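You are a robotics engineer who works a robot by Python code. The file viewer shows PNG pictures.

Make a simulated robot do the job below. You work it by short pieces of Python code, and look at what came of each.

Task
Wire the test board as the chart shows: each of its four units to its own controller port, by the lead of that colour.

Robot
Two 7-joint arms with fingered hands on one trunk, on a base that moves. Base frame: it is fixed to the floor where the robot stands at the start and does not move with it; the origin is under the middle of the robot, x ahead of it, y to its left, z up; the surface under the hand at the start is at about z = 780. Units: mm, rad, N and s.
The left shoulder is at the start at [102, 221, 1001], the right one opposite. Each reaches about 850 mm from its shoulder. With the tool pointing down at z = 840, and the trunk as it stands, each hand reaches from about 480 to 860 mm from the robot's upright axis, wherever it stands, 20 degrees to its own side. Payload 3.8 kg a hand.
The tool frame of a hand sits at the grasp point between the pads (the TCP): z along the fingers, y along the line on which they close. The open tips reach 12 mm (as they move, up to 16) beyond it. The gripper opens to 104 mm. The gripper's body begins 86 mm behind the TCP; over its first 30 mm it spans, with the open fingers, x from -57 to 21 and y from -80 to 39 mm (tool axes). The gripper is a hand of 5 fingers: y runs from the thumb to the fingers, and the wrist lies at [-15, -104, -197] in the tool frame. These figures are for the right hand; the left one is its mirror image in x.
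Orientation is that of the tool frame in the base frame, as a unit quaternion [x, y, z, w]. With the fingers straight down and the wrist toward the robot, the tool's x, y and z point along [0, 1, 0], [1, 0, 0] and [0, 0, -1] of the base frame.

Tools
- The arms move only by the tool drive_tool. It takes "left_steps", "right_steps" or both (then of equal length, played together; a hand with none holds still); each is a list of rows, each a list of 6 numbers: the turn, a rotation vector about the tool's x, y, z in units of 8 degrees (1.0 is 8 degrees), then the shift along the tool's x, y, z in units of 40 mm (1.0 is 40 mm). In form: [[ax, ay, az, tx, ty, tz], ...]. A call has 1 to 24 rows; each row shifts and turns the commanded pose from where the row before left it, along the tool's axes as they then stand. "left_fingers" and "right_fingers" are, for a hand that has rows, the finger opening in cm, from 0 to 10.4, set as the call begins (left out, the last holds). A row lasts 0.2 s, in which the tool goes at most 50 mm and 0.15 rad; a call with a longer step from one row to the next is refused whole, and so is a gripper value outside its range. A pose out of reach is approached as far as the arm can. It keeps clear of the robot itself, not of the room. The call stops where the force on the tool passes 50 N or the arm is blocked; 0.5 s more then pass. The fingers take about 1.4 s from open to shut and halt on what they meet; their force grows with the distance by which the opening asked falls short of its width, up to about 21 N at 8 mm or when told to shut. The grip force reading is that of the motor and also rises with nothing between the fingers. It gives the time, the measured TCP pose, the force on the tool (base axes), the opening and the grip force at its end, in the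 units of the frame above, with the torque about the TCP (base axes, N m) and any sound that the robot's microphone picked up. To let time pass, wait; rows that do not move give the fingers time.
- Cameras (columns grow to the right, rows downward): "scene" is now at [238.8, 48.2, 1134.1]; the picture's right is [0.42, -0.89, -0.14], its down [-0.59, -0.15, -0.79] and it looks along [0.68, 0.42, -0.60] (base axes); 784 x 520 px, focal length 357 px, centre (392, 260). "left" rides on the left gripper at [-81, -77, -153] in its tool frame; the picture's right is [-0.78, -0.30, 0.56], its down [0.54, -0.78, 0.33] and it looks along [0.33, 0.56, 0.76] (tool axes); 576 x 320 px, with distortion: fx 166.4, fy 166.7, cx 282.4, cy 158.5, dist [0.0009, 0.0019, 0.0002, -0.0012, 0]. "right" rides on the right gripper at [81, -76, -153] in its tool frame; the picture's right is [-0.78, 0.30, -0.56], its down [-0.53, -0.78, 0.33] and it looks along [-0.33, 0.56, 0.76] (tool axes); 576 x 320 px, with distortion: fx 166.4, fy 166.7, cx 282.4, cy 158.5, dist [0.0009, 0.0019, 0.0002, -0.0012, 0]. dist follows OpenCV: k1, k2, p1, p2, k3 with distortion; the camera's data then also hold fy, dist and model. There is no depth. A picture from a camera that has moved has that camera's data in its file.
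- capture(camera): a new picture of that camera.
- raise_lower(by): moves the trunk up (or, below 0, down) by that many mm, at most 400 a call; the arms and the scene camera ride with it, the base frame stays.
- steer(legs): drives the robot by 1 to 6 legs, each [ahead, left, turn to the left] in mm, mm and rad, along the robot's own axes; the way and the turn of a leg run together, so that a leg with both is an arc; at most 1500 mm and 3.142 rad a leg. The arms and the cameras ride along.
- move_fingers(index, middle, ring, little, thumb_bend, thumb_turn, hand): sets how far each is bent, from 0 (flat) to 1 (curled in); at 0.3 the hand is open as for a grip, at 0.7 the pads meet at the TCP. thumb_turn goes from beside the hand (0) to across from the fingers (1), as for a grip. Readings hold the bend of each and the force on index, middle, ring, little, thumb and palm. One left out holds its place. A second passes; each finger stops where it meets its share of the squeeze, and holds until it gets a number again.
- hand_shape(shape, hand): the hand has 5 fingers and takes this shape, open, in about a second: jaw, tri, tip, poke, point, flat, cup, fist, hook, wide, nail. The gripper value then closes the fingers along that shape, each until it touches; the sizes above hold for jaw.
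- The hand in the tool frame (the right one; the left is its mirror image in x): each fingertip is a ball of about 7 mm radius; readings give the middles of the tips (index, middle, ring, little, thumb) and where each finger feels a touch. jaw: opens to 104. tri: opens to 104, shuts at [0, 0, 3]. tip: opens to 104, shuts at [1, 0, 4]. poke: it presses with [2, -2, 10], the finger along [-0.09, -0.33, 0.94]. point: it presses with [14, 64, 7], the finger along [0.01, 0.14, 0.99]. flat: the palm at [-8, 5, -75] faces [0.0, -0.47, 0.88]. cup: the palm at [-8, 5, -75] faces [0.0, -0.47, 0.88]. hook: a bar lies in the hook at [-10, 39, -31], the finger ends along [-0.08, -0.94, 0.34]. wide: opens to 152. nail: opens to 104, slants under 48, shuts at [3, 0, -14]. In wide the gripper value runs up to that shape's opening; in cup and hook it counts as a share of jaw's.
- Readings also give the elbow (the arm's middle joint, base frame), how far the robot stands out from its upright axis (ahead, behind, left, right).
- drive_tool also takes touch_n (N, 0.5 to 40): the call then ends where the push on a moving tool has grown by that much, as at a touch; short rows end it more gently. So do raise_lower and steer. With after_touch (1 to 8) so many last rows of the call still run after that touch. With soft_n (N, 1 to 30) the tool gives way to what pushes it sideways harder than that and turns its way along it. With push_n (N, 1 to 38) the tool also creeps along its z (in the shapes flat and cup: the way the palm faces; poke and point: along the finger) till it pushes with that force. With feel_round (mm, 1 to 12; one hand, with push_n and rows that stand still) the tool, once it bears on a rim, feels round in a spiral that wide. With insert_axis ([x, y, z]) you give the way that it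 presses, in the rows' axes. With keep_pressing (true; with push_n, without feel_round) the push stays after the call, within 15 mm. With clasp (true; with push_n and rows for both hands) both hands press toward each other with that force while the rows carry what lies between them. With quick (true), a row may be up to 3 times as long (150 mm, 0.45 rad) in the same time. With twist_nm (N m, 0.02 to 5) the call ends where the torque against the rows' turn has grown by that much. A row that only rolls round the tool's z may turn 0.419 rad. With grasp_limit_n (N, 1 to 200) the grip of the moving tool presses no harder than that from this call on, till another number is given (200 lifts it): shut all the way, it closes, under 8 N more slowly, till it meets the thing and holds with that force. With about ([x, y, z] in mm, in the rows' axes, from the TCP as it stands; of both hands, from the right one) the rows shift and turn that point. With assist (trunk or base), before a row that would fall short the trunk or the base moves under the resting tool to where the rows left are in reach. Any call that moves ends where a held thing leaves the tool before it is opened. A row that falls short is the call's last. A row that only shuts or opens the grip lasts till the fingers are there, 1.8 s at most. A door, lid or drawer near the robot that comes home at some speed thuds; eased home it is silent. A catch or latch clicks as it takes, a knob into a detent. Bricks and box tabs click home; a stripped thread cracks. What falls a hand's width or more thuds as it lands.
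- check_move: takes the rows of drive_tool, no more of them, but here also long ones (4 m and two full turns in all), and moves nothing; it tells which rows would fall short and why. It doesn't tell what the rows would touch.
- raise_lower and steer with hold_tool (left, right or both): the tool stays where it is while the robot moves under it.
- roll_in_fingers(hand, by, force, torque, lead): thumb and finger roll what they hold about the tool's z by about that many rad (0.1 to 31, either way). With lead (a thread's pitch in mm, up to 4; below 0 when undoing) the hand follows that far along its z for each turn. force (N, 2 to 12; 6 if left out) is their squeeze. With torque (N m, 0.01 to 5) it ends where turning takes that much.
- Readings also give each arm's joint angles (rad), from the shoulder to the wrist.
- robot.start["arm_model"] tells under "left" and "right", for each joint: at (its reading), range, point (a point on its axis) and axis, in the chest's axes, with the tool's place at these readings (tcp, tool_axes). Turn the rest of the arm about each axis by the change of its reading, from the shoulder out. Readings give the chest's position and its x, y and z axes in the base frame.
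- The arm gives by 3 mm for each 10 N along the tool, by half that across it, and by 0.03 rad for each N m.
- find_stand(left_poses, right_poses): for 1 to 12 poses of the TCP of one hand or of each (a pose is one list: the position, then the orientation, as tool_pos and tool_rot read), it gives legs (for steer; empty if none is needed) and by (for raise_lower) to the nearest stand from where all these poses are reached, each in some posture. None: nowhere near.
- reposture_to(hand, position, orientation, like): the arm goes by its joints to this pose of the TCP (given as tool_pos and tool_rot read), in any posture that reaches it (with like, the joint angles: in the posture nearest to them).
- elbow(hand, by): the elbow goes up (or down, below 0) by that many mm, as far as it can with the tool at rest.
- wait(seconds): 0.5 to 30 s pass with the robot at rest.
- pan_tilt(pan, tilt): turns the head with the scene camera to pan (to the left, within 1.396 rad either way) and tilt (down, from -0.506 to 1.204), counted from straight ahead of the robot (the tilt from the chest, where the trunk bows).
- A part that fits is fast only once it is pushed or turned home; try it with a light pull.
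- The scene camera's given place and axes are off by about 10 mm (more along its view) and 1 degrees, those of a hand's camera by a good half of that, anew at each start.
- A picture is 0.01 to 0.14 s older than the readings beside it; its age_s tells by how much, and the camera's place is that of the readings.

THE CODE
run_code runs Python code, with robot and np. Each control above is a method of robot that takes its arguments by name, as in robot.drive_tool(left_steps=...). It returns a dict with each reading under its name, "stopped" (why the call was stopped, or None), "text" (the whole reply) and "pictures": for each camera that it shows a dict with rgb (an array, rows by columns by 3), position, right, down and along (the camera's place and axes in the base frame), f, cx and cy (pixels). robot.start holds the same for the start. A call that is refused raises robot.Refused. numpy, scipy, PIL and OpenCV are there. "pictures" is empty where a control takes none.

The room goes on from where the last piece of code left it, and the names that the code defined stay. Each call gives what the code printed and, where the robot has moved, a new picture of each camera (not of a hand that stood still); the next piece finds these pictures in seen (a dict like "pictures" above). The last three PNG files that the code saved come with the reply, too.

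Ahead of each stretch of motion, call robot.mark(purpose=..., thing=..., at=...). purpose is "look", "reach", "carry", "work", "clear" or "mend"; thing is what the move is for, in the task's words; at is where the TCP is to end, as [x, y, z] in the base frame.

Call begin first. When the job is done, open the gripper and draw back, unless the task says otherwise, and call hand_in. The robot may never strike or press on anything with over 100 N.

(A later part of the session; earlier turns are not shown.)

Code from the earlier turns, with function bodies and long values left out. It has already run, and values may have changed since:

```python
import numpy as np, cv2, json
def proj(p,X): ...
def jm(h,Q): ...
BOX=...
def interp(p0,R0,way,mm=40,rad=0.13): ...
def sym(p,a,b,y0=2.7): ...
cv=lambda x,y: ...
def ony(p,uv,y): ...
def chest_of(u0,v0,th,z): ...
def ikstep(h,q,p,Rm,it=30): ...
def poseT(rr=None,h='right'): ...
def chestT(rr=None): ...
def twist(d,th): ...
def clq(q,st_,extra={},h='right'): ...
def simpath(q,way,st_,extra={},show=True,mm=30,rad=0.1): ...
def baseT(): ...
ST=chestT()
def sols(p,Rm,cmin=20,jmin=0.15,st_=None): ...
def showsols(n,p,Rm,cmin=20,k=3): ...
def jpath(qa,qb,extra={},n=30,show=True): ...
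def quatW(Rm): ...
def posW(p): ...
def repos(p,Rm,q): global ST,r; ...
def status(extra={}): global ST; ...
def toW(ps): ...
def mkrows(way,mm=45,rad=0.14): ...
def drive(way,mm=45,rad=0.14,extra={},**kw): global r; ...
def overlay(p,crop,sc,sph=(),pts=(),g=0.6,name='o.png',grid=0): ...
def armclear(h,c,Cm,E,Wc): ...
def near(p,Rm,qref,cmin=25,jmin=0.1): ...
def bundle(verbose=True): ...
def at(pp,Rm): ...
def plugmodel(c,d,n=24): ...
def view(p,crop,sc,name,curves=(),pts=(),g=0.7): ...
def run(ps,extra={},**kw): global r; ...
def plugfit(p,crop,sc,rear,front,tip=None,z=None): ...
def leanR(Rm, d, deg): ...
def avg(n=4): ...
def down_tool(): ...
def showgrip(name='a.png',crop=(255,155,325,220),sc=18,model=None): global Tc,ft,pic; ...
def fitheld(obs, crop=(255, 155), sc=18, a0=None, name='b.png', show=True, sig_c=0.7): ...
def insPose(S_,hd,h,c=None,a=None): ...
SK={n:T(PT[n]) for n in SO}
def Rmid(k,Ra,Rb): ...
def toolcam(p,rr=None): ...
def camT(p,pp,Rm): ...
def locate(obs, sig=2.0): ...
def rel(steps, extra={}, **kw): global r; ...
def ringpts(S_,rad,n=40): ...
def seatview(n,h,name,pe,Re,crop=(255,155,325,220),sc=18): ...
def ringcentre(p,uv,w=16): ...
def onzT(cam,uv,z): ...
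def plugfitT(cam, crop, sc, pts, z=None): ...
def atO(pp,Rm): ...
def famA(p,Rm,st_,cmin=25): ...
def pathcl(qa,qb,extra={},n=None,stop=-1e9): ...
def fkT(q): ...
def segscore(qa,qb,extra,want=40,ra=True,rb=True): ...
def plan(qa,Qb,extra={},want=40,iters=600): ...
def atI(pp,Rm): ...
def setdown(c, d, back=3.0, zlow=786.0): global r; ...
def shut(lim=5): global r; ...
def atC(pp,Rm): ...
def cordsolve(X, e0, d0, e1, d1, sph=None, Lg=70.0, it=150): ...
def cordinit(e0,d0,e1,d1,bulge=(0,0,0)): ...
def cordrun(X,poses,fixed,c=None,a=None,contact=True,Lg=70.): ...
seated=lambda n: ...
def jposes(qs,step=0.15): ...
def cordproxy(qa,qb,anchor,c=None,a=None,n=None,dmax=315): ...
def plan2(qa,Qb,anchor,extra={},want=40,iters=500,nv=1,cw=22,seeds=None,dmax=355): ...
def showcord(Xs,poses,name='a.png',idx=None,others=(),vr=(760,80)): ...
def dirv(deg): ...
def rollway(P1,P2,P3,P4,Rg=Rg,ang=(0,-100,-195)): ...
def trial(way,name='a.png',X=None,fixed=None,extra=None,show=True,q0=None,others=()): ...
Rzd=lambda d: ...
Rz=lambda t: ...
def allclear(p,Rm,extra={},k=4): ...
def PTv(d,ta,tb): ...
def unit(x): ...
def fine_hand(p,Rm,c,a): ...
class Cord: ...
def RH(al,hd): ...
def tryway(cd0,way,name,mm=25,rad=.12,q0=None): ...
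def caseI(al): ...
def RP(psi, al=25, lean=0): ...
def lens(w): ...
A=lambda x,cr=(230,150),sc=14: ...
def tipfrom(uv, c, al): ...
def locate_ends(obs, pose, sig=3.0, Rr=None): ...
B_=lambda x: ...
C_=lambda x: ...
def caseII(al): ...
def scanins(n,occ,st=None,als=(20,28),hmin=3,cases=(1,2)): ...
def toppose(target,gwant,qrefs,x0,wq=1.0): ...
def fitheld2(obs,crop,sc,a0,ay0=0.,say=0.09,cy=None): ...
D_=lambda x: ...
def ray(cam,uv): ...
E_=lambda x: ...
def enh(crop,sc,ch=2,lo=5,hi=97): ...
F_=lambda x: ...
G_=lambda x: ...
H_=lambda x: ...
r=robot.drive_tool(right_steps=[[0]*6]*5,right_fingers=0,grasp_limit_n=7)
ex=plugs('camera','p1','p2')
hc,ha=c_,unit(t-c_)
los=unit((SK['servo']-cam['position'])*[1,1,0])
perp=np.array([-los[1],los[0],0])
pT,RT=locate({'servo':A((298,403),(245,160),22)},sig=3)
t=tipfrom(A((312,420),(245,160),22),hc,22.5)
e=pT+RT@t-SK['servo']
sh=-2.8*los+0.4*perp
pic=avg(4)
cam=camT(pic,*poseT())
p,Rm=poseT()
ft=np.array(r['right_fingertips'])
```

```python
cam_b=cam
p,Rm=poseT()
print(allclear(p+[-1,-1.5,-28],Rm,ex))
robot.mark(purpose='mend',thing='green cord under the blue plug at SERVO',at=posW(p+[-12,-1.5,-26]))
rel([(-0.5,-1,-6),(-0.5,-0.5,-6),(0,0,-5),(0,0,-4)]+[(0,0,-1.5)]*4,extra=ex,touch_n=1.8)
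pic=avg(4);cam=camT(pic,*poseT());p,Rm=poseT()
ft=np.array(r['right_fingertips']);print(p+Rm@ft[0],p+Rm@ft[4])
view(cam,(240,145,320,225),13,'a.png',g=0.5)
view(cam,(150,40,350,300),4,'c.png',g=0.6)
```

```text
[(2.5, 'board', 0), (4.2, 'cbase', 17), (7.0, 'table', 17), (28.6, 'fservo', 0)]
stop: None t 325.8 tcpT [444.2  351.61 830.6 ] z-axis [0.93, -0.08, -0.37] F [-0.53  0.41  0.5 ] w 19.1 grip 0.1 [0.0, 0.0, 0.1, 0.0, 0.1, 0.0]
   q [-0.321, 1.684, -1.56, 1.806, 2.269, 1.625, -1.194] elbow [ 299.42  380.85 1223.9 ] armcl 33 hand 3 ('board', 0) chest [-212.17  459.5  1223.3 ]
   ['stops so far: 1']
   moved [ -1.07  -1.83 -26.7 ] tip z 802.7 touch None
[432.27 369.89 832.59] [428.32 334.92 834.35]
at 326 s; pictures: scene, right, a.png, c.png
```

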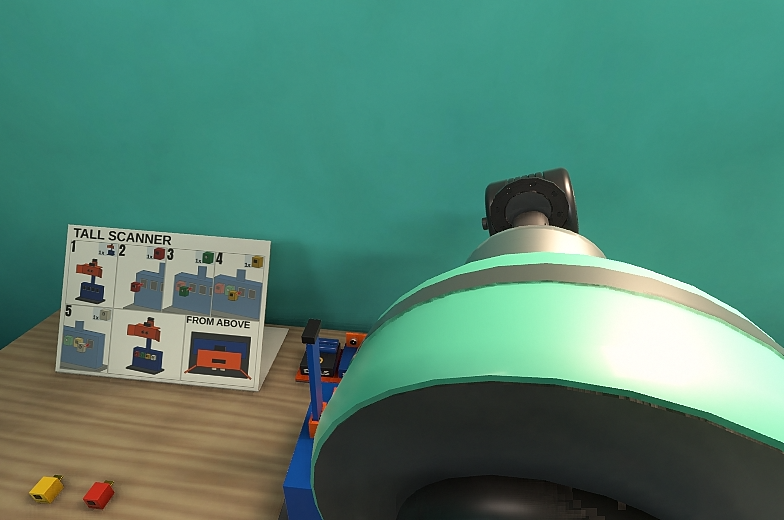

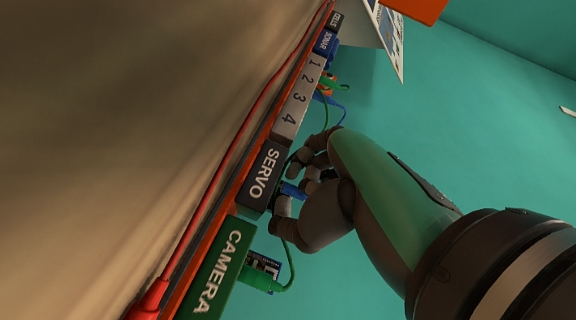

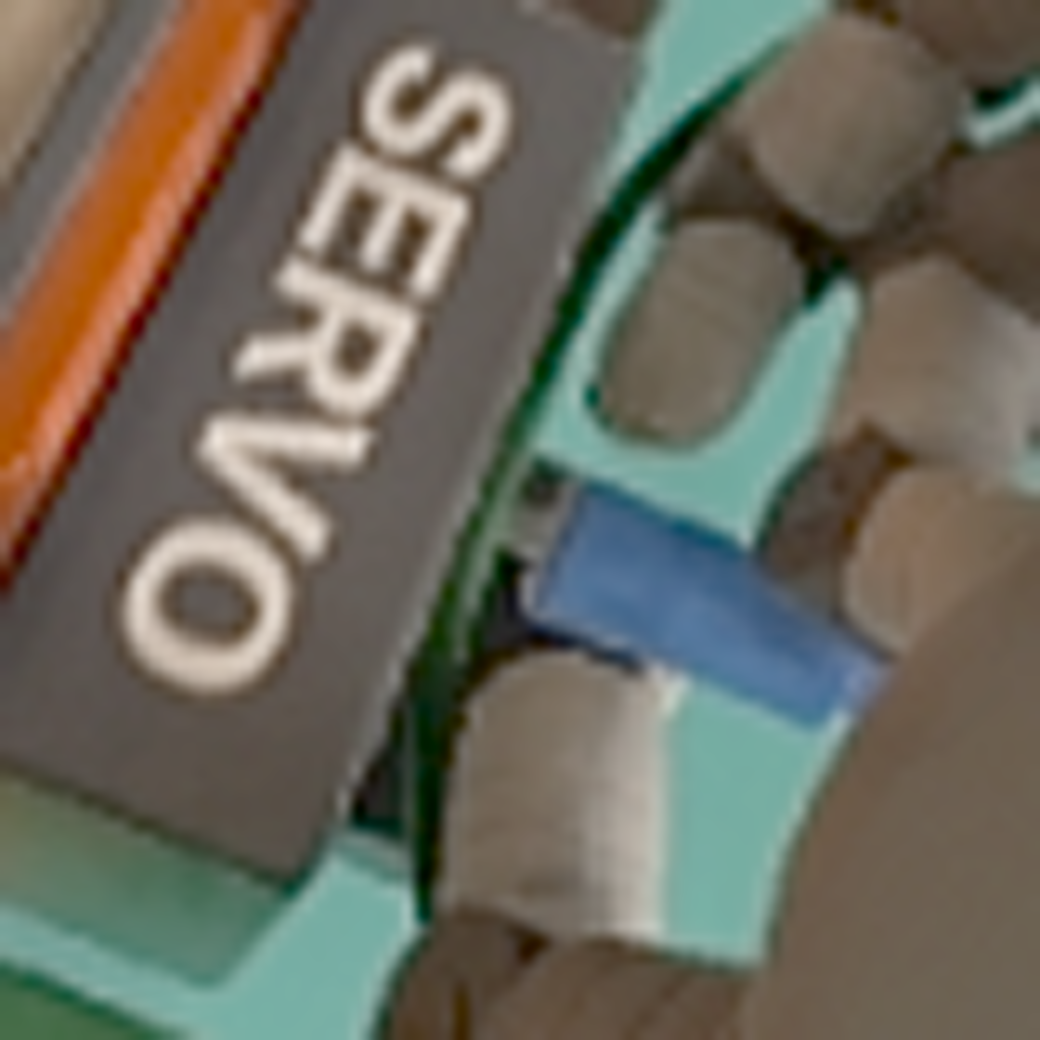

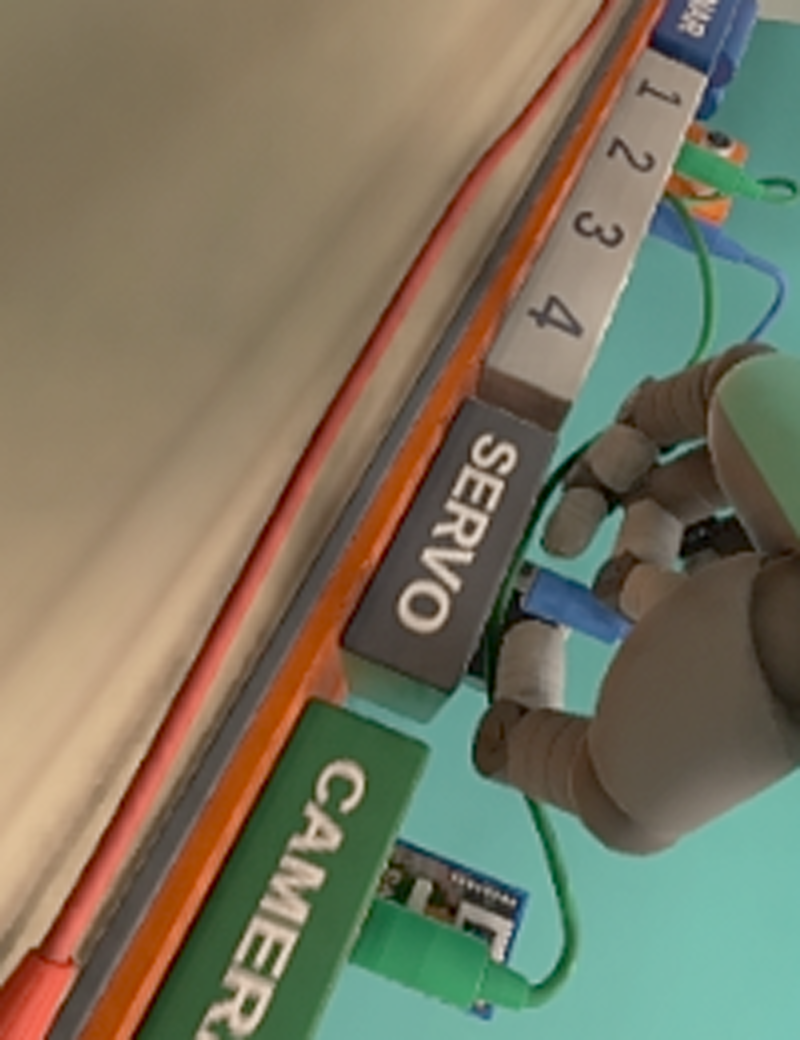

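```python
print(allclear(p+[-13,0,-1],Rm,ex))
rel([(-2,0,-1),(-3.5,0,0),(-3.5,0,0),(-3,0,0),(-1,0,3),(0,0,6),(0,0,8),(0,0,8)],extra=ex)
pic=avg(4);cam=camT(pic,*poseT());p,Rm=poseT()
ft=np.array(r['right_fingertips']);print(p+Rm@ft[0],p+Rm@ft[4])
view(cam,(235,145,315,225),13,'a.png',g=0.5)
view(cam,(150,40,350,300),4,'c.png',g=0.6)
```

```text
[(2.8, 'board', 0), (4.3, 'cbase', 17), (7.3, 'table', 17), (32.8, 'pl_camera', 3)]
stop: None t 327.8 tcpT [432.24 349.86 853.3 ] z-axis [0.93, -0.08, -0.37] F [ 0.1  -0.53  0.1 ] w 18.8 grip 0.1 [0.0, 0.0, 0.0, 0.1, 0.0, 0.0]
   q [-0.339, 1.751, -1.58, 1.908, 2.26, 1.674, -1.196] elbow [ 299.38  387.99 1243.2 ] armcl 24 hand 26 ('board', 0) chest [-212.17  459.5  1223.3 ]
   ['stops so far: 1']
   moved [-11.95  -1.75  22.7 ] tip z 825.4 touch None
[420.32 368.13 855.29] [415.95 333.79 856.14]
at 328 s; pictures: scene, right, a.png, c.png
```

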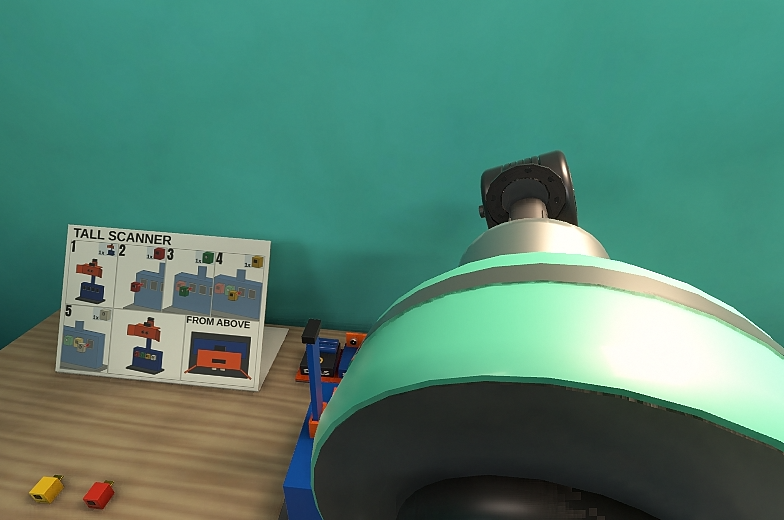

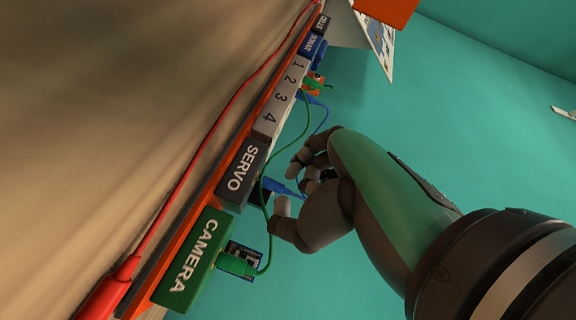

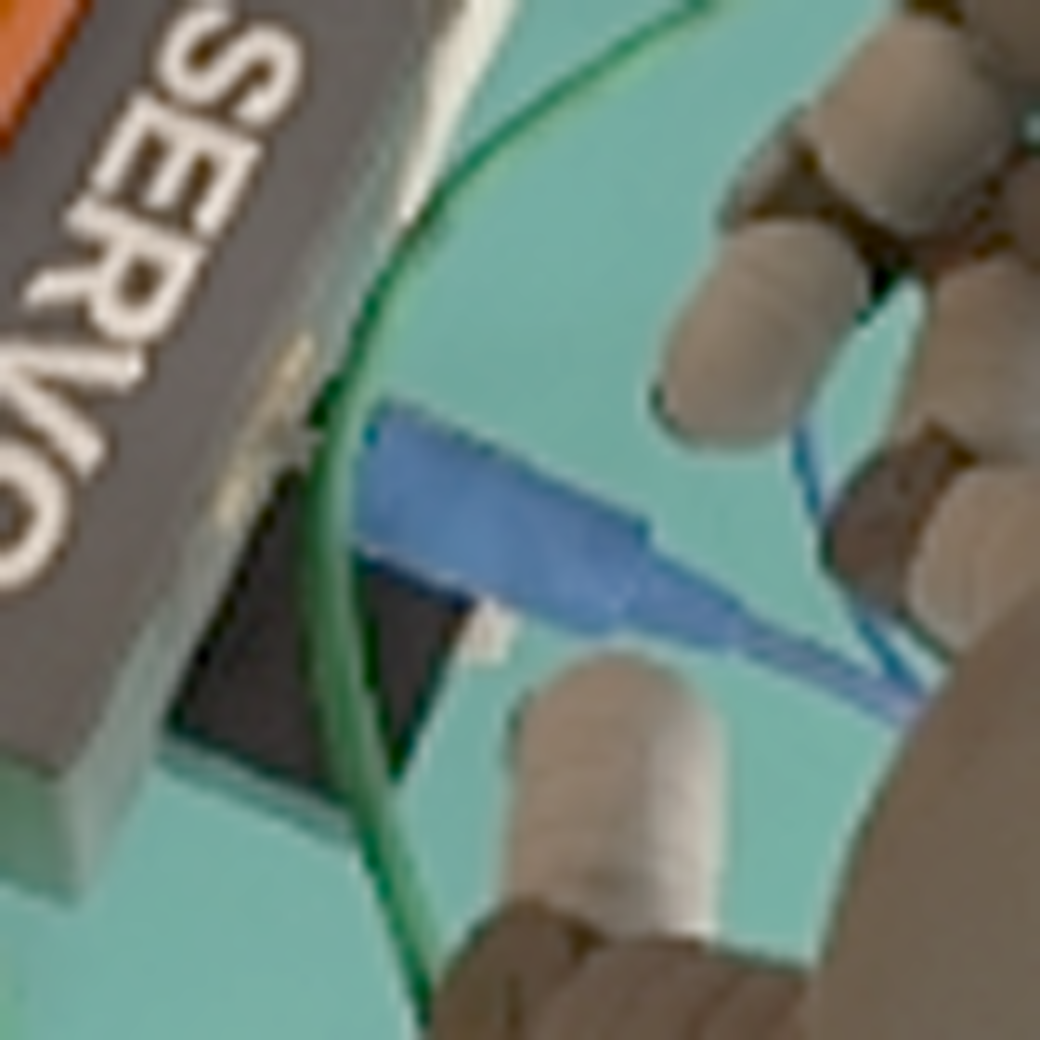

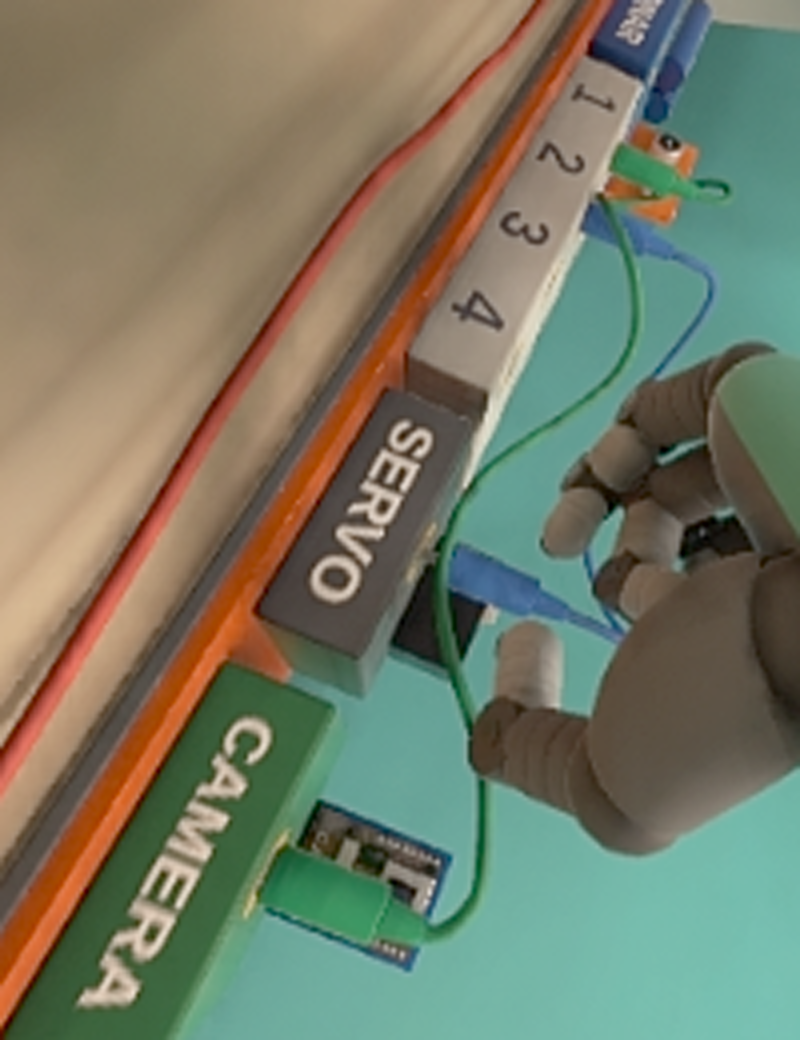

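```python
q=np.array(r['right_joint angles'])
S=SK['servo']
for al in (22,28):
  a_=np.array([np.cos(np.radians(al)),0,np.sin(np.radians(al))]);c_=np.array([2.6,-1.7,-14.3])+4*a_
  for hd in (175,185,195):
    print(al,hd)
    way=[insPose(S,hd,-5,c_,a_),insPose(S,hd,58,c_,a_),insPose(S+[-20,0,0],hd,55,c_,a_),insPose(S+[-20,0,0],hd,12,c_,a_),insPose(S,hd,6,c_,a_),insPose(S,hd,-13,c_,a_)]
    simpath(q,way,ST,ex)
print(BOX)
```

```text
22 175
   -> [446.94 351.38 842.15] q [-0.33, 1.72, -1.57, 1.84, 2.27, 1.64, -1.16] elbow [ 298.57  383.78 1233.94] arm 33 (end 33) hand 16 ('board', 3) err 0.0
   -> [446.94 351.38 905.15] q [-0.36, 1.92, -1.62, 2.01, 2.25, 1.68, -1.09] elbow [ 295.56  407.97 1286.52] arm 22 (end 22) hand 25 ('chart', 20) err 0.0
   -> [426.94 351.38 902.15] q [-0.36, 1.9, -1.62, 2.05, 2.24, 1.73, -1.13] elbow [ 296.33  405.52 1281.55] arm 7 (end 7) hand 9 ('chart', 20) err 0.0
   -> [426.94 351.38 859.15] q [-0.34, 1.76, -1.59, 1.94, 2.26, 1.7, -1.18] elbow [ 298.79  388.6  1245.78] arm 13 (end 18) hand 20 ('chart', 20) err 0.0
   -> [446.94 351.38 853.15] q [-0.33, 1.76, -1.58, 1.87, 2.27, 1.65, -1.15] elbow [ 298.81  387.67 1243.33] arm 34 (end 34) hand 26 ('fservo', 0) err 0.0
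   -> [446.94 351.38 834.15] q [-0.32, 1.7, -1.56, 1.81, 2.27, 1.63, -1.16] elbow [ 298.2   381.06 1227.05] arm 33 (end 33) hand 8 ('board', 3) err 0.0
22 185
   -> [446.64 353.86 842.15] q [-0.37, 1.69, -1.59, 1.73, 2.1, 1.68, -1.13] elbow [ 297.86  379.42 1224.99] arm 18 (end 18) hand 16 ('board', 3) err 0.0
   -> [446.64 353.86 905.15] q [-0.4, 1.88, -1.64, 1.9, 2.09, 1.74, -1.07] elbow [ 297.47  403.84 1274.69] arm 18 (end 18) hand 19 ('rib1', 20) err 0.0
   -> [426.64 353.86 902.15] q [-0.4, 1.86, -1.65, 1.95, 2.08, 1.78, -1.12] elbow [ 297.86  401.81 1270.84] arm 9 (end 9) hand 9 ('rib1', 20) err 0.0
   -> [426.64 353.86 859.15] q [-0.38, 1.73, -1.61, 1.83, 2.09, 1.74, -1.16] elbow [ 298.61  384.76 1237.23] arm 9 (end 9) hand 9 ('rib1', 20) err 0.0
   -> [446.64 353.86 853.15] q [-0.37, 1.72, -1.6, 1.76, 2.1, 1.69, -1.12] elbow [ 298.49  383.42 1233.95] arm 18 (end 18) hand 19 ('rib1', 20) err 0.0
   -> [446.64 353.86 834.15] q [-0.36, 1.66, -1.59, 1.71, 2.11, 1.67, -1.13] elbow [ 297.22  376.65 1218.38] arm 18 (end 18) hand 8 ('board', 3) err 0.0
22 195
   -> [445.92 356.25 842.15] q [-0.4, 1.65, -1.61, 1.61, 1.95, 1.72, -1.1] elbow [ 296.54  374.11 1215.1 ] arm 13 (end 20) hand 14 ('rib1', 20) err 0.0
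   -> [445.92 356.25 905.15] q [-0.43, 1.83, -1.67, 1.78, 1.94, 1.8, -1.06] elbow [ 298.62  398.36 1262.68] arm 20 (end 20) hand 15 ('pl_camera', 4) err 0.0
   -> [425.92 356.25 902.15] q [-0.44, 1.82, -1.67, 1.83, 1.93, 1.83, -1.11] elbow [ 298.74  396.97 1260.12] arm 2 (end 2) hand 3 ('rib1', 20) err 0.0
   -> [425.92 356.25 859.15] q [-0.41, 1.7, -1.63, 1.71, 1.94, 1.78, -1.15] elbow [ 297.94  380.06 1228.16] arm 2 (end 2) hand 3 ('rib1', 20) err 0.0
   -> [445.92 356.25 853.15] q [-0.4, 1.68, -1.62, 1.64, 1.95, 1.74, -1.1] elbow [ 297.57  378.13 1223.76] arm 20 (end 20) hand 15 ('pl_camera', 4) err 0.0
   -> [445.92 356.25 834.15] q [-0.39, 1.62, -1.61, 1.58, 1.95, 1.71, -1.11] elbow [ 295.62  371.31 1208.68] arm 20 (end 20) hand 8 ('board', 3) err 0.0
28 175
   -> [446.55 351.41 840.68] q [-0.34, 1.78, -1.57, 1.86, 2.23, 1.56, -1.06] elbow [ 298.86  390.2  1248.55] arm 31 (end 39) hand 16 ('board', 3) err 0.0
   -> [446.55 351.41 903.68] q [-0.37, 1.97, -1.63, 2.02, 2.2, 1.59, -0.99] elbow [ 293.04  415.58 1299.96] arm 25 (end 25) hand 25 ('chart', 20) err 0.0
   -> [426.55 351.41 900.68] q [-0.37, 1.96, -1.63, 2.06, 2.2, 1.64, -1.03] elbow [ 293.94  413.37 1295.77] arm 9 (end 9) hand 9 ('chart', 20) err 0.0
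   -> [426.55 351.41 857.68] q [-0.35, 1.82, -1.59, 1.96, 2.22, 1.61, -1.08] elbow [ 298.42  395.59 1260.73] arm 16 (end 21) hand 20 ('chart', 20) err 0.0
   -> [446.55 351.41 851.68] q [-0.34, 1.81, -1.58, 1.89, 2.23, 1.56, -1.05] elbow [ 298.58  394.3  1257.8 ] arm 37 (end 37) hand 26 ('fservo', 0) err 0.0
   -> [446.55 351.41 832.68] q [-0.33, 1.75, -1.57, 1.83, 2.23, 1.55, -1.07] elbow [ 298.85  387.29 1241.77] arm 39 (end 39) hand 8 ('board', 3) err 0.0
28 185
   -> [446.26 353.82 840.68] q [-0.38, 1.74, -1.6, 1.75, 2.07, 1.6, -1.04] elbow [ 298.78  386.07 1239.08] arm 23 (end 25) hand 16 ('board', 3) err 0.0
   -> [446.26 353.82 903.68] q [-0.41, 1.93, -1.65, 1.91, 2.05, 1.66, -0.97] elbow [ 295.78  411.52 1287.57] arm 25 (end 26) hand 24 ('pl_camera', 4) err 0.0
   -> [426.26 353.82 900.68] q [-0.41, 1.91, -1.66, 1.96, 2.04, 1.7, -1.02] elbow [ 296.28  409.77 1284.41] arm 14 (end 14) hand 14 ('rib1', 20) err 0.0
   -> [426.26 353.82 857.68] q [-0.39, 1.79, -1.62, 1.85, 2.06, 1.66, -1.07] elbow [ 298.89  391.99 1251.56] arm 13 (end 13) hand 14 ('rib1', 20) err 0.0
   -> [446.26 353.82 851.68] q [-0.38, 1.77, -1.6, 1.78, 2.06, 1.61, -1.03] elbow [ 298.93  390.27 1247.87] arm 25 (end 25) hand 23 ('pl_camera', 4) err 0.0
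   -> [446.26 353.82 832.68] q [-0.37, 1.72, -1.59, 1.73, 2.07, 1.59, -1.04] elbow [ 298.49  383.13 1232.59] arm 25 (end 25) hand 8 ('board', 3) err 0.0
28 195
   -> [445.55 356.15 840.68] q [-0.41, 1.7, -1.61, 1.63, 1.91, 1.65, -1.02] elbow [ 298.13  380.95 1228.9 ] arm 17 (end 30) hand 14 ('pl_camera', 4) err 0.0
   -> [445.55 356.15 903.68] q [-0.44, 1.88, -1.67, 1.79, 1.9, 1.73, -0.97] elbow [ 297.7   406.12 1275.19] arm 30 (end 30) hand 15 ('pl_camera', 4) err 0.0
   -> [425.55 356.15 900.68] q [-0.45, 1.87, -1.67, 1.84, 1.89, 1.76, -1.02] elbow [ 297.91  405.03 1273.24] arm 12 (end 12) hand 12 ('rib1', 20) err 0.0
   -> [425.55 356.15 857.68] q [-0.42, 1.75, -1.63, 1.74, 1.9, 1.7, -1.06] elbow [ 298.87  387.49 1242.07] arm 12 (end 12) hand 12 ('rib1', 20) err 0.0
   -> [445.55 356.15 851.68] q [-0.41, 1.73, -1.62, 1.66, 1.91, 1.66, -1.01] elbow [ 298.7   385.18 1237.35] arm 30 (end 30) hand 14 ('pl_camera', 4) err 0.0
   -> [445.55 356.15 832.68] q [-0.4, 1.68, -1.61, 1.61, 1.91, 1.64, -1.02] elbow [ 297.55  378.02 1222.61] arm 30 (end 30) hand 8 ('board', 3) err 0.0
{'scanbody': (140, 310, 608, 650, 780, 901), 'scanor': (150, 305, 560, 620, 780, 903), 'wingB': (298, 335, 537, 570, 780, 903), 'wingF': (110, 165, 535, 570, 780, 895), 'scanbase': (132, 320, 538, 672, 780, 790), 'tower': (210, 248, 615, 645, 780, 1090), 'board': (414, 492, 237, 720, 780, 821), 'fsonar': (472, 490, 568, 638, 780, 864), 'fservo': (464, 492, 330, 375, 780, 854), 'fcam': (480, 490, 252, 291, 780, 871), 'fcells': (458, 502, 650, 720, 780, 844), 'table': (0, 575, 0, 1400, 755, 783), 'table2': (165, 575, -700, 0, 755, 782), 'wall': (600, 700, -2000, 2000, 0, 2500), 'plate': (400, 505, 226, 728, 780, 791), 'flens': (469, 482, 262, 281, 838, 859), 'rib1': (150, 240, 173, 181, 780, 1000), 'rib2':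 (150, 240, 426, 434, 780, 1000), 'cbase': (55, 252, 92, 515, 780, 786)}
at 328 s; pictures: none, as the robot has not moved
```

```python
p,Rm=poseT();q=np.array(r['right_joint angles'])
TH=np.array([0.5,-48,1.5])
def atTh(x,Rm): return (np.array(x,float)-Rm@TH,Rm)
Rh=RP(175,43-90,0)
way=[(p+[-3,0,8],RP(175,27-90,0)),(p+[-4,3,16],RP(175,33-90,0)),(p+[-2,12,22],RP(175,38-90,0)),atTh((432,331,882),Rh),atTh((446,334,876),Rh)]
q2=simpath(q,way,ST,ex)
simpath(q2,[atTh((446,335,828),Rh),atTh((405,335,828),Rh),atTh((405,335,866),Rh)],ST,ex)
robot.mark(purpose='mend',thing='green cord under the blue plug at SERVO',at=posW(atTh((405,335,866),Rh)[0]))
run(interp(p,Rm,way,14,0.1),extra=ex,right_fingers=8.0)
pic=avg(4);cam=camT(pic,*poseT());p,Rm=poseT()
ft=np.array(r['right_fingertips']);print(ft,(p+ft@Rm.T).round(0))
view(cam,(150,40,380,300),4,'c.png',g=0.6)
```

```text
-> [429.24 349.86 861.3 ] q [-0.35, 1.82, -1.6, 1.95, 2.23, 1.63, -1.09] elbow [ 298.42  395.72 1260.87] arm 22 (end 22) hand 31 ('chart', 20) err 0.0
   -> [428.24 352.86 869.3 ] q [-0.37, 1.91, -1.6, 1.99, 2.18, 1.55, -0.98] elbow [ 296.27  407.46 1283.07] arm 24 (end 24) hand 28 ('chart', 20) err 0.0
   -> [430.24 361.86 875.3 ] q [-0.38, 1.98, -1.59, 2.02, 2.13, 1.46, -0.88] elbow [ 292.71  418.62 1302.22] arm 29 (end 29) hand 29 ('chart', 20) err 0.0
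   -> [435.43 378.88 883.39] q [-0.38, 2.07, -1.57, 2.04, 2.09, 1.35, -0.77] elbow [ 286.43  432.25 1324.15] arm 39 (end 39) hand 39 ('chart', 20) err 0.0
   -> [449.43 381.88 877.39] q [-0.37, 2.06, -1.54, 1.99, 2.09, 1.32, -0.75] elbow [ 287.8   430.08 1320.11] arm 54 (end 54) hand 37 ('fservo', 3) err 0.0
   -> [449.43 382.88 829.39] q [-0.36, 1.91, -1.49, 1.88, 2.12, 1.28, -0.82] elbow [ 296.89  409.84 1281.68] arm 60 (end 63) hand 9 ('board', 3) err 0.0
   -> [408.43 382.88 829.39] q [-0.37, 1.9, -1.51, 2.0, 2.14, 1.37, -0.92] elbow [ 297.02  409.03 1280.56] arm 32 (end 32) hand 9 ('board', 3) err 0.0
   -> [408.43 382.88 867.39] q [-0.38, 2.03, -1.55, 2.09, 2.12, 1.39, -0.87] elbow [ 290.33  426.11 1311.99] arm 18 (end 18) hand 19 ('chart', 20) err 0.0
stop: None t 329.8 tcpT [448.85 382.9  877.2 ] z-axis [0.73, -0.07, -0.68] F [0.25 0.77 0.9 ] w 79.5 grip 0.1 [0.0, 0.1, 0.0, 0.0, 0.1, 0.0]
   q [-0.37, 2.058, -1.543, 1.997, 2.098, 1.311, -0.759] elbow [ 287.83  431.89 1321.9 ] armcl 53 hand 37 ('fservo', 3) chest [-211.78  459.43 1223.3 ]
   ['stops so far: 1']
   pinch [436.31 383.25 885.78] err [-0.58  1.02 -0.19] rot 0.005
[[  0.3  46.8   4.4]
 [ -9.3  -4.6 -46.9]
 [-25.3  -6.3 -55.8]
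 [-36.6  -8.8 -61.5]
 [  0.7 -48.    2.9]] [[456. 429. 874.]
 [421. 381. 916.]
 [425. 379. 934.]
 [428. 376. 946.]
 [446. 335. 875.]]
at 330 s; pictures: scene, right, c.png
```

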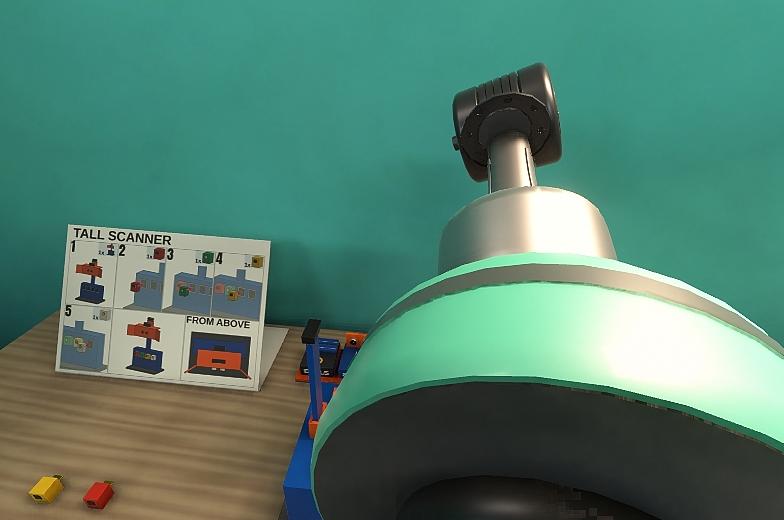

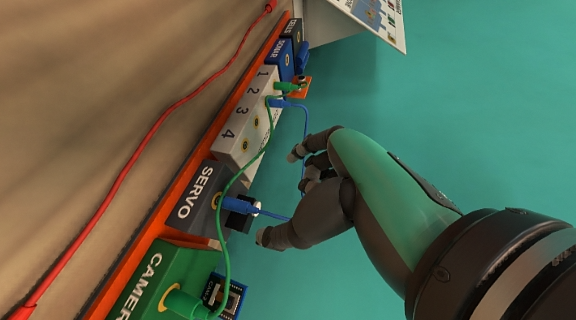

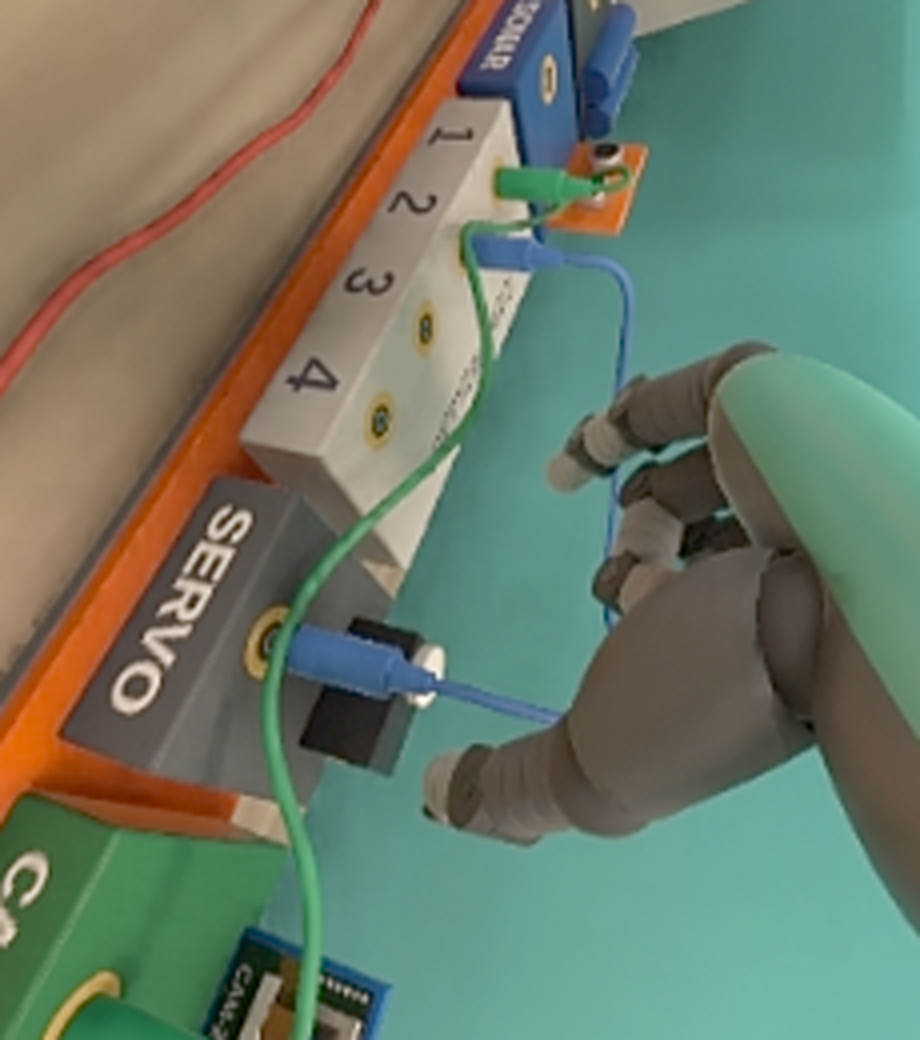

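```python
view(cam,(200,180,260,235),18,'a.png',g=0.6)
view(cam,(200,180,260,235),18,'b.png',plugmodel(np.r_[SK['servo'][:2],820+12.5+8],[0,0,-1.]),pts=[SK['servo']],g=0.6)
pT,RT=locate({'servo':A((268,642),(150,40),4),'p4':A((380,420),(150,40),4),'p3':A((427,327),(150,40),4)},sig=3)
camL=camT(pic,pT,RT)
cur_b=np.array([(605,170),(622,250),(618,320),(585,365),(530,405),(475,440),(440,478),(423,530),(428,590),(450,660),(468,715),(482,790),(478,870),(450,940)])/4+[150,40]
from scipy.interpolate import interp1d
cb=interp1d(np.arange(len(cur_b)),cur_b,axis=0,kind='cubic')(np.linspace(0,len(cur_b)-1,300))
for uv in [(470,250),(487,340),(478,410),(440,462),(380,510),(325,570),(285,635),(268,710),(283,790),(308,870),(313,950),(305,1030)]:
    o,dd=ray(camL,*(np.array(uv)/4+[150,40]));s=np.linspace(60,260,400);X=o+s[:,None]*dd/np.linalg.norm(dd)
    P=proj(cam_b,X).T;D=np.linalg.norm(P[:,None]-cb[None],axis=2).min(1);i=D.argmin();print(uv,X[i].round(0),D[i].round(2))
```

```text
shift [-0.43 -0.98 -1.09 -2.81 -0.02  1.65] res [ 0.2   0.13 -0.06 -0.11 -0.22 -0.04]
(470, 250) [413. 476. 834.] 0.1
(487, 340) [419. 447. 849.] 0.16
(478, 410) [432. 431. 849.] 0.06
(440, 462) [441. 416. 840.] 0.17
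(380, 510) [439. 396. 829.] 0.08
(325, 570) [437. 374. 822.] 0.07
(285, 635) [428. 353. 826.] 0.08
(268, 710) [420. 335. 836.] 0.32
(283, 790) [418. 322. 848.] 0.1
(308, 870) [423. 311. 858.] 0.43
(313, 950) [425. 299. 864.] 0.11
(305, 1030) [428. 288. 867.] 0.1
at 330 s; pictures: a.png, b.png
```

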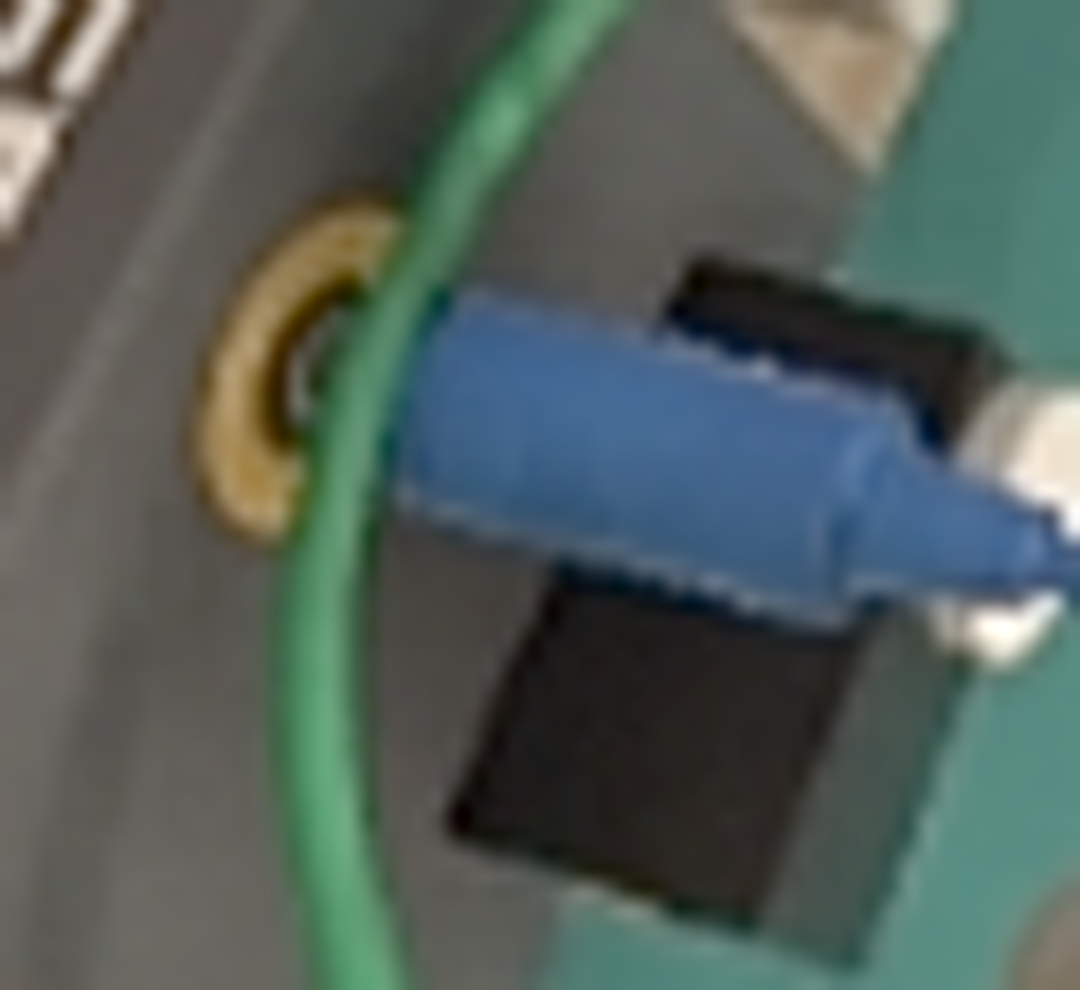

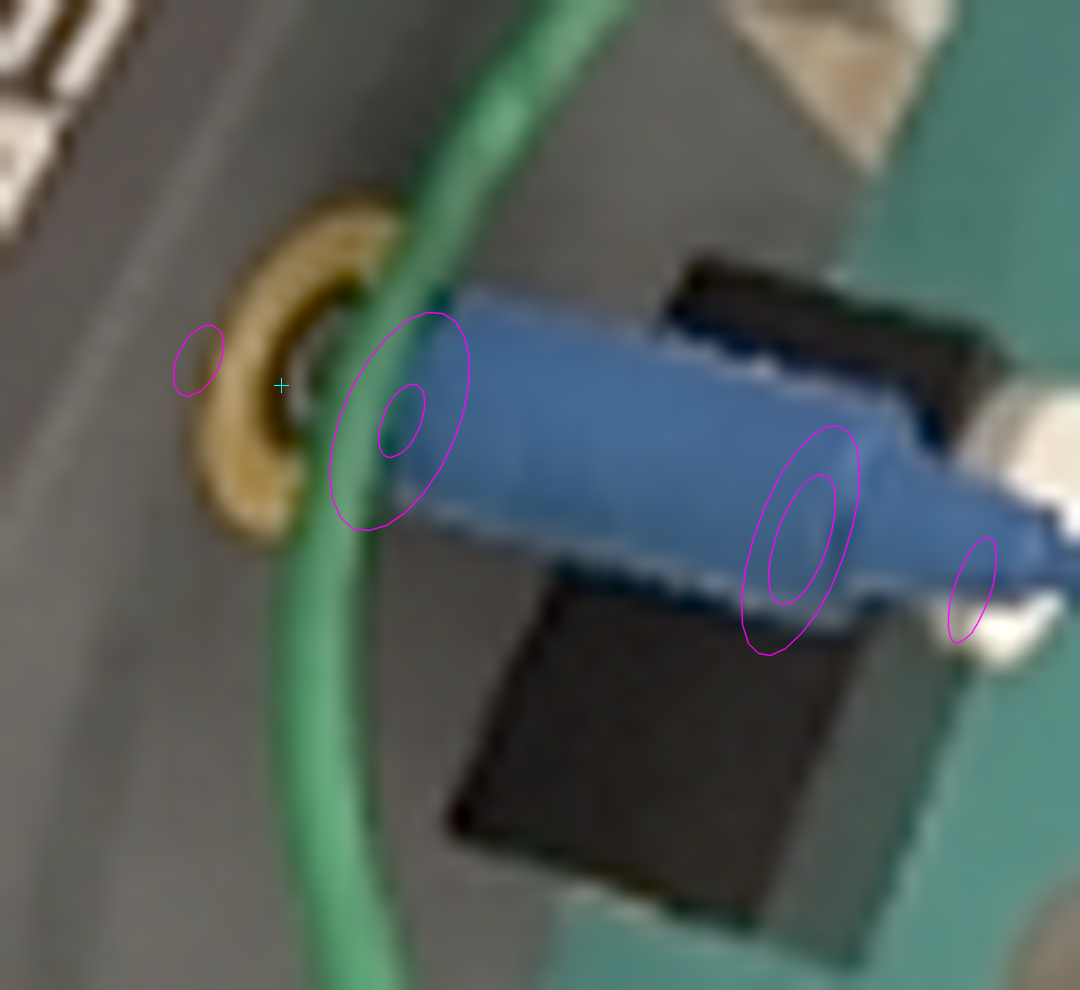

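```python
rel([(-1,-1.5,-10),(-1,-1,-12),(0,0,-12),(0,0,-6),(0,0,-3),(0,0,-1.5),(0,0,-1.5)],extra=ex,touch_n=3)
pic=avg(4);cam=camT(pic,*poseT());p,Rm=poseT()
ft=np.array(r['right_fingertips']);print((p+ft@Rm.T).round(1))
view(cam,(180,80,380,300),5,'c.png',g=0.6)
```

```text
stop: None t 332.5 tcpT [446.19 381.79 831.3 ] z-axis [0.73, -0.07, -0.68] F [-0.35 -1.26  0.3 ] w 79.5 grip 0.0 [0.0, 0.1, 0.0, 0.1, 0.1, 0.0]
   q [-0.353, 1.908, -1.506, 1.89, 2.122, 1.288, -0.827] elbow [ 295.38  407.81 1280.8 ] armcl 61 hand 10 ('board', 3) chest [-212.07  459.49 1223.3 ]
   ['stops so far: 1']
   moved [ -2.66  -1.11 -45.9 ] tip z 810.1 touch None
[[453.5 428.1 828.1]
 [417.9 379.8 870.1]
 [422.2 377.7 887.9]
 [425.5 374.8 900. ]
 [444.6 334.3 828.2]]
at 333 s; pictures: scene, right, c.png
```

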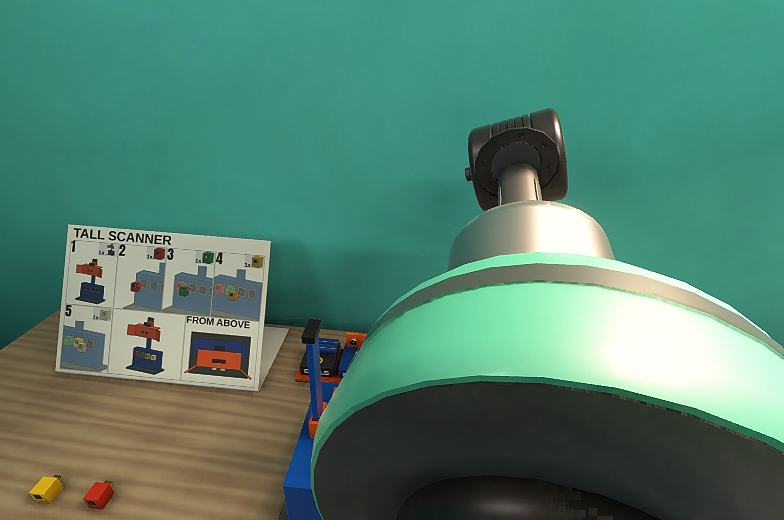

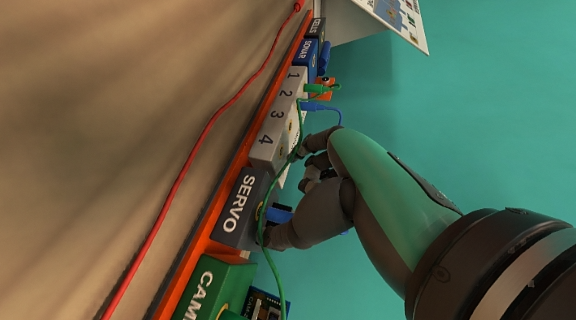

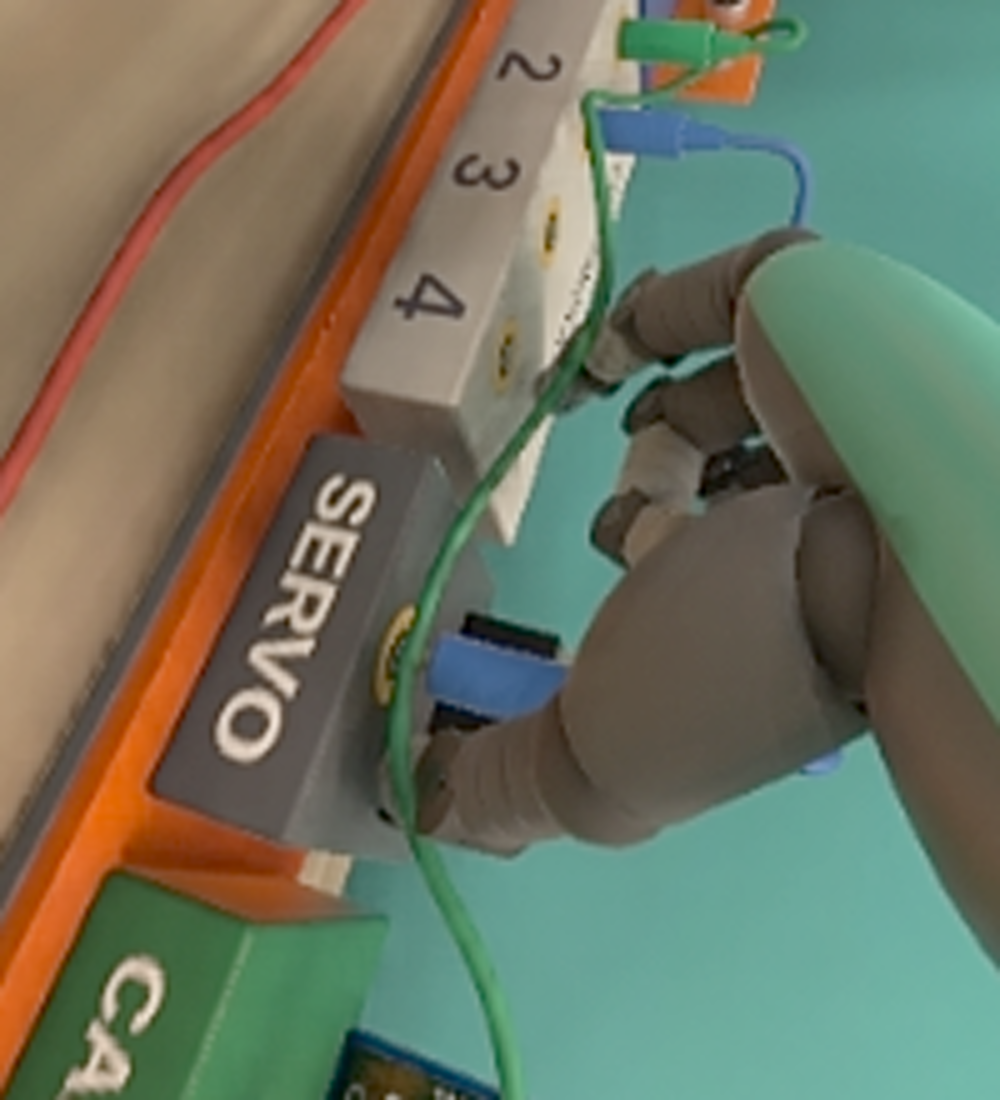

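```python
rel([(-8,0,0),(-10,0,0),(-10,0,1),(-7,0,4),(-3,0,8),(0,0,10),(0,0,10)],extra=ex,touch_n=4)
pic=avg(4);cam=camT(pic,*poseT());p,Rm=poseT()
ft=np.array(r['right_fingertips']);print((p+ft@Rm.T).round(1))
view(cam,(180,80,380,300),5,'c.png',g=0.6)
```

```text
stop: None t 335.5 tcpT [407.64 380.   864.6 ] z-axis [0.73, -0.07, -0.68] F [ 0.23  0.16 -0.1 ] w 79.8 grip 0.1 [0.0, 0.1, 0.0, 0.0, 0.1, 0.0]
   q [-0.365, 2.012, -1.56, 2.084, 2.115, 1.388, -0.871] elbow [ 292.54  424.66 1309.8 ] armcl 20 hand 20 ('chart', 20) chest [-212.17  459.5  1223.3 ]
   ['stops so far: 1']
   moved [-38.55  -1.79  33.3 ] tip z 843.4 touch None
[[415.  426.3 861.4]
 [379.4 378.  903.4]
 [383.6 375.9 921.2]
 [386.9 373.  933.3]
 [406.1 332.5 861.5]]
at 336 s; pictures: scene, right, c.png
```

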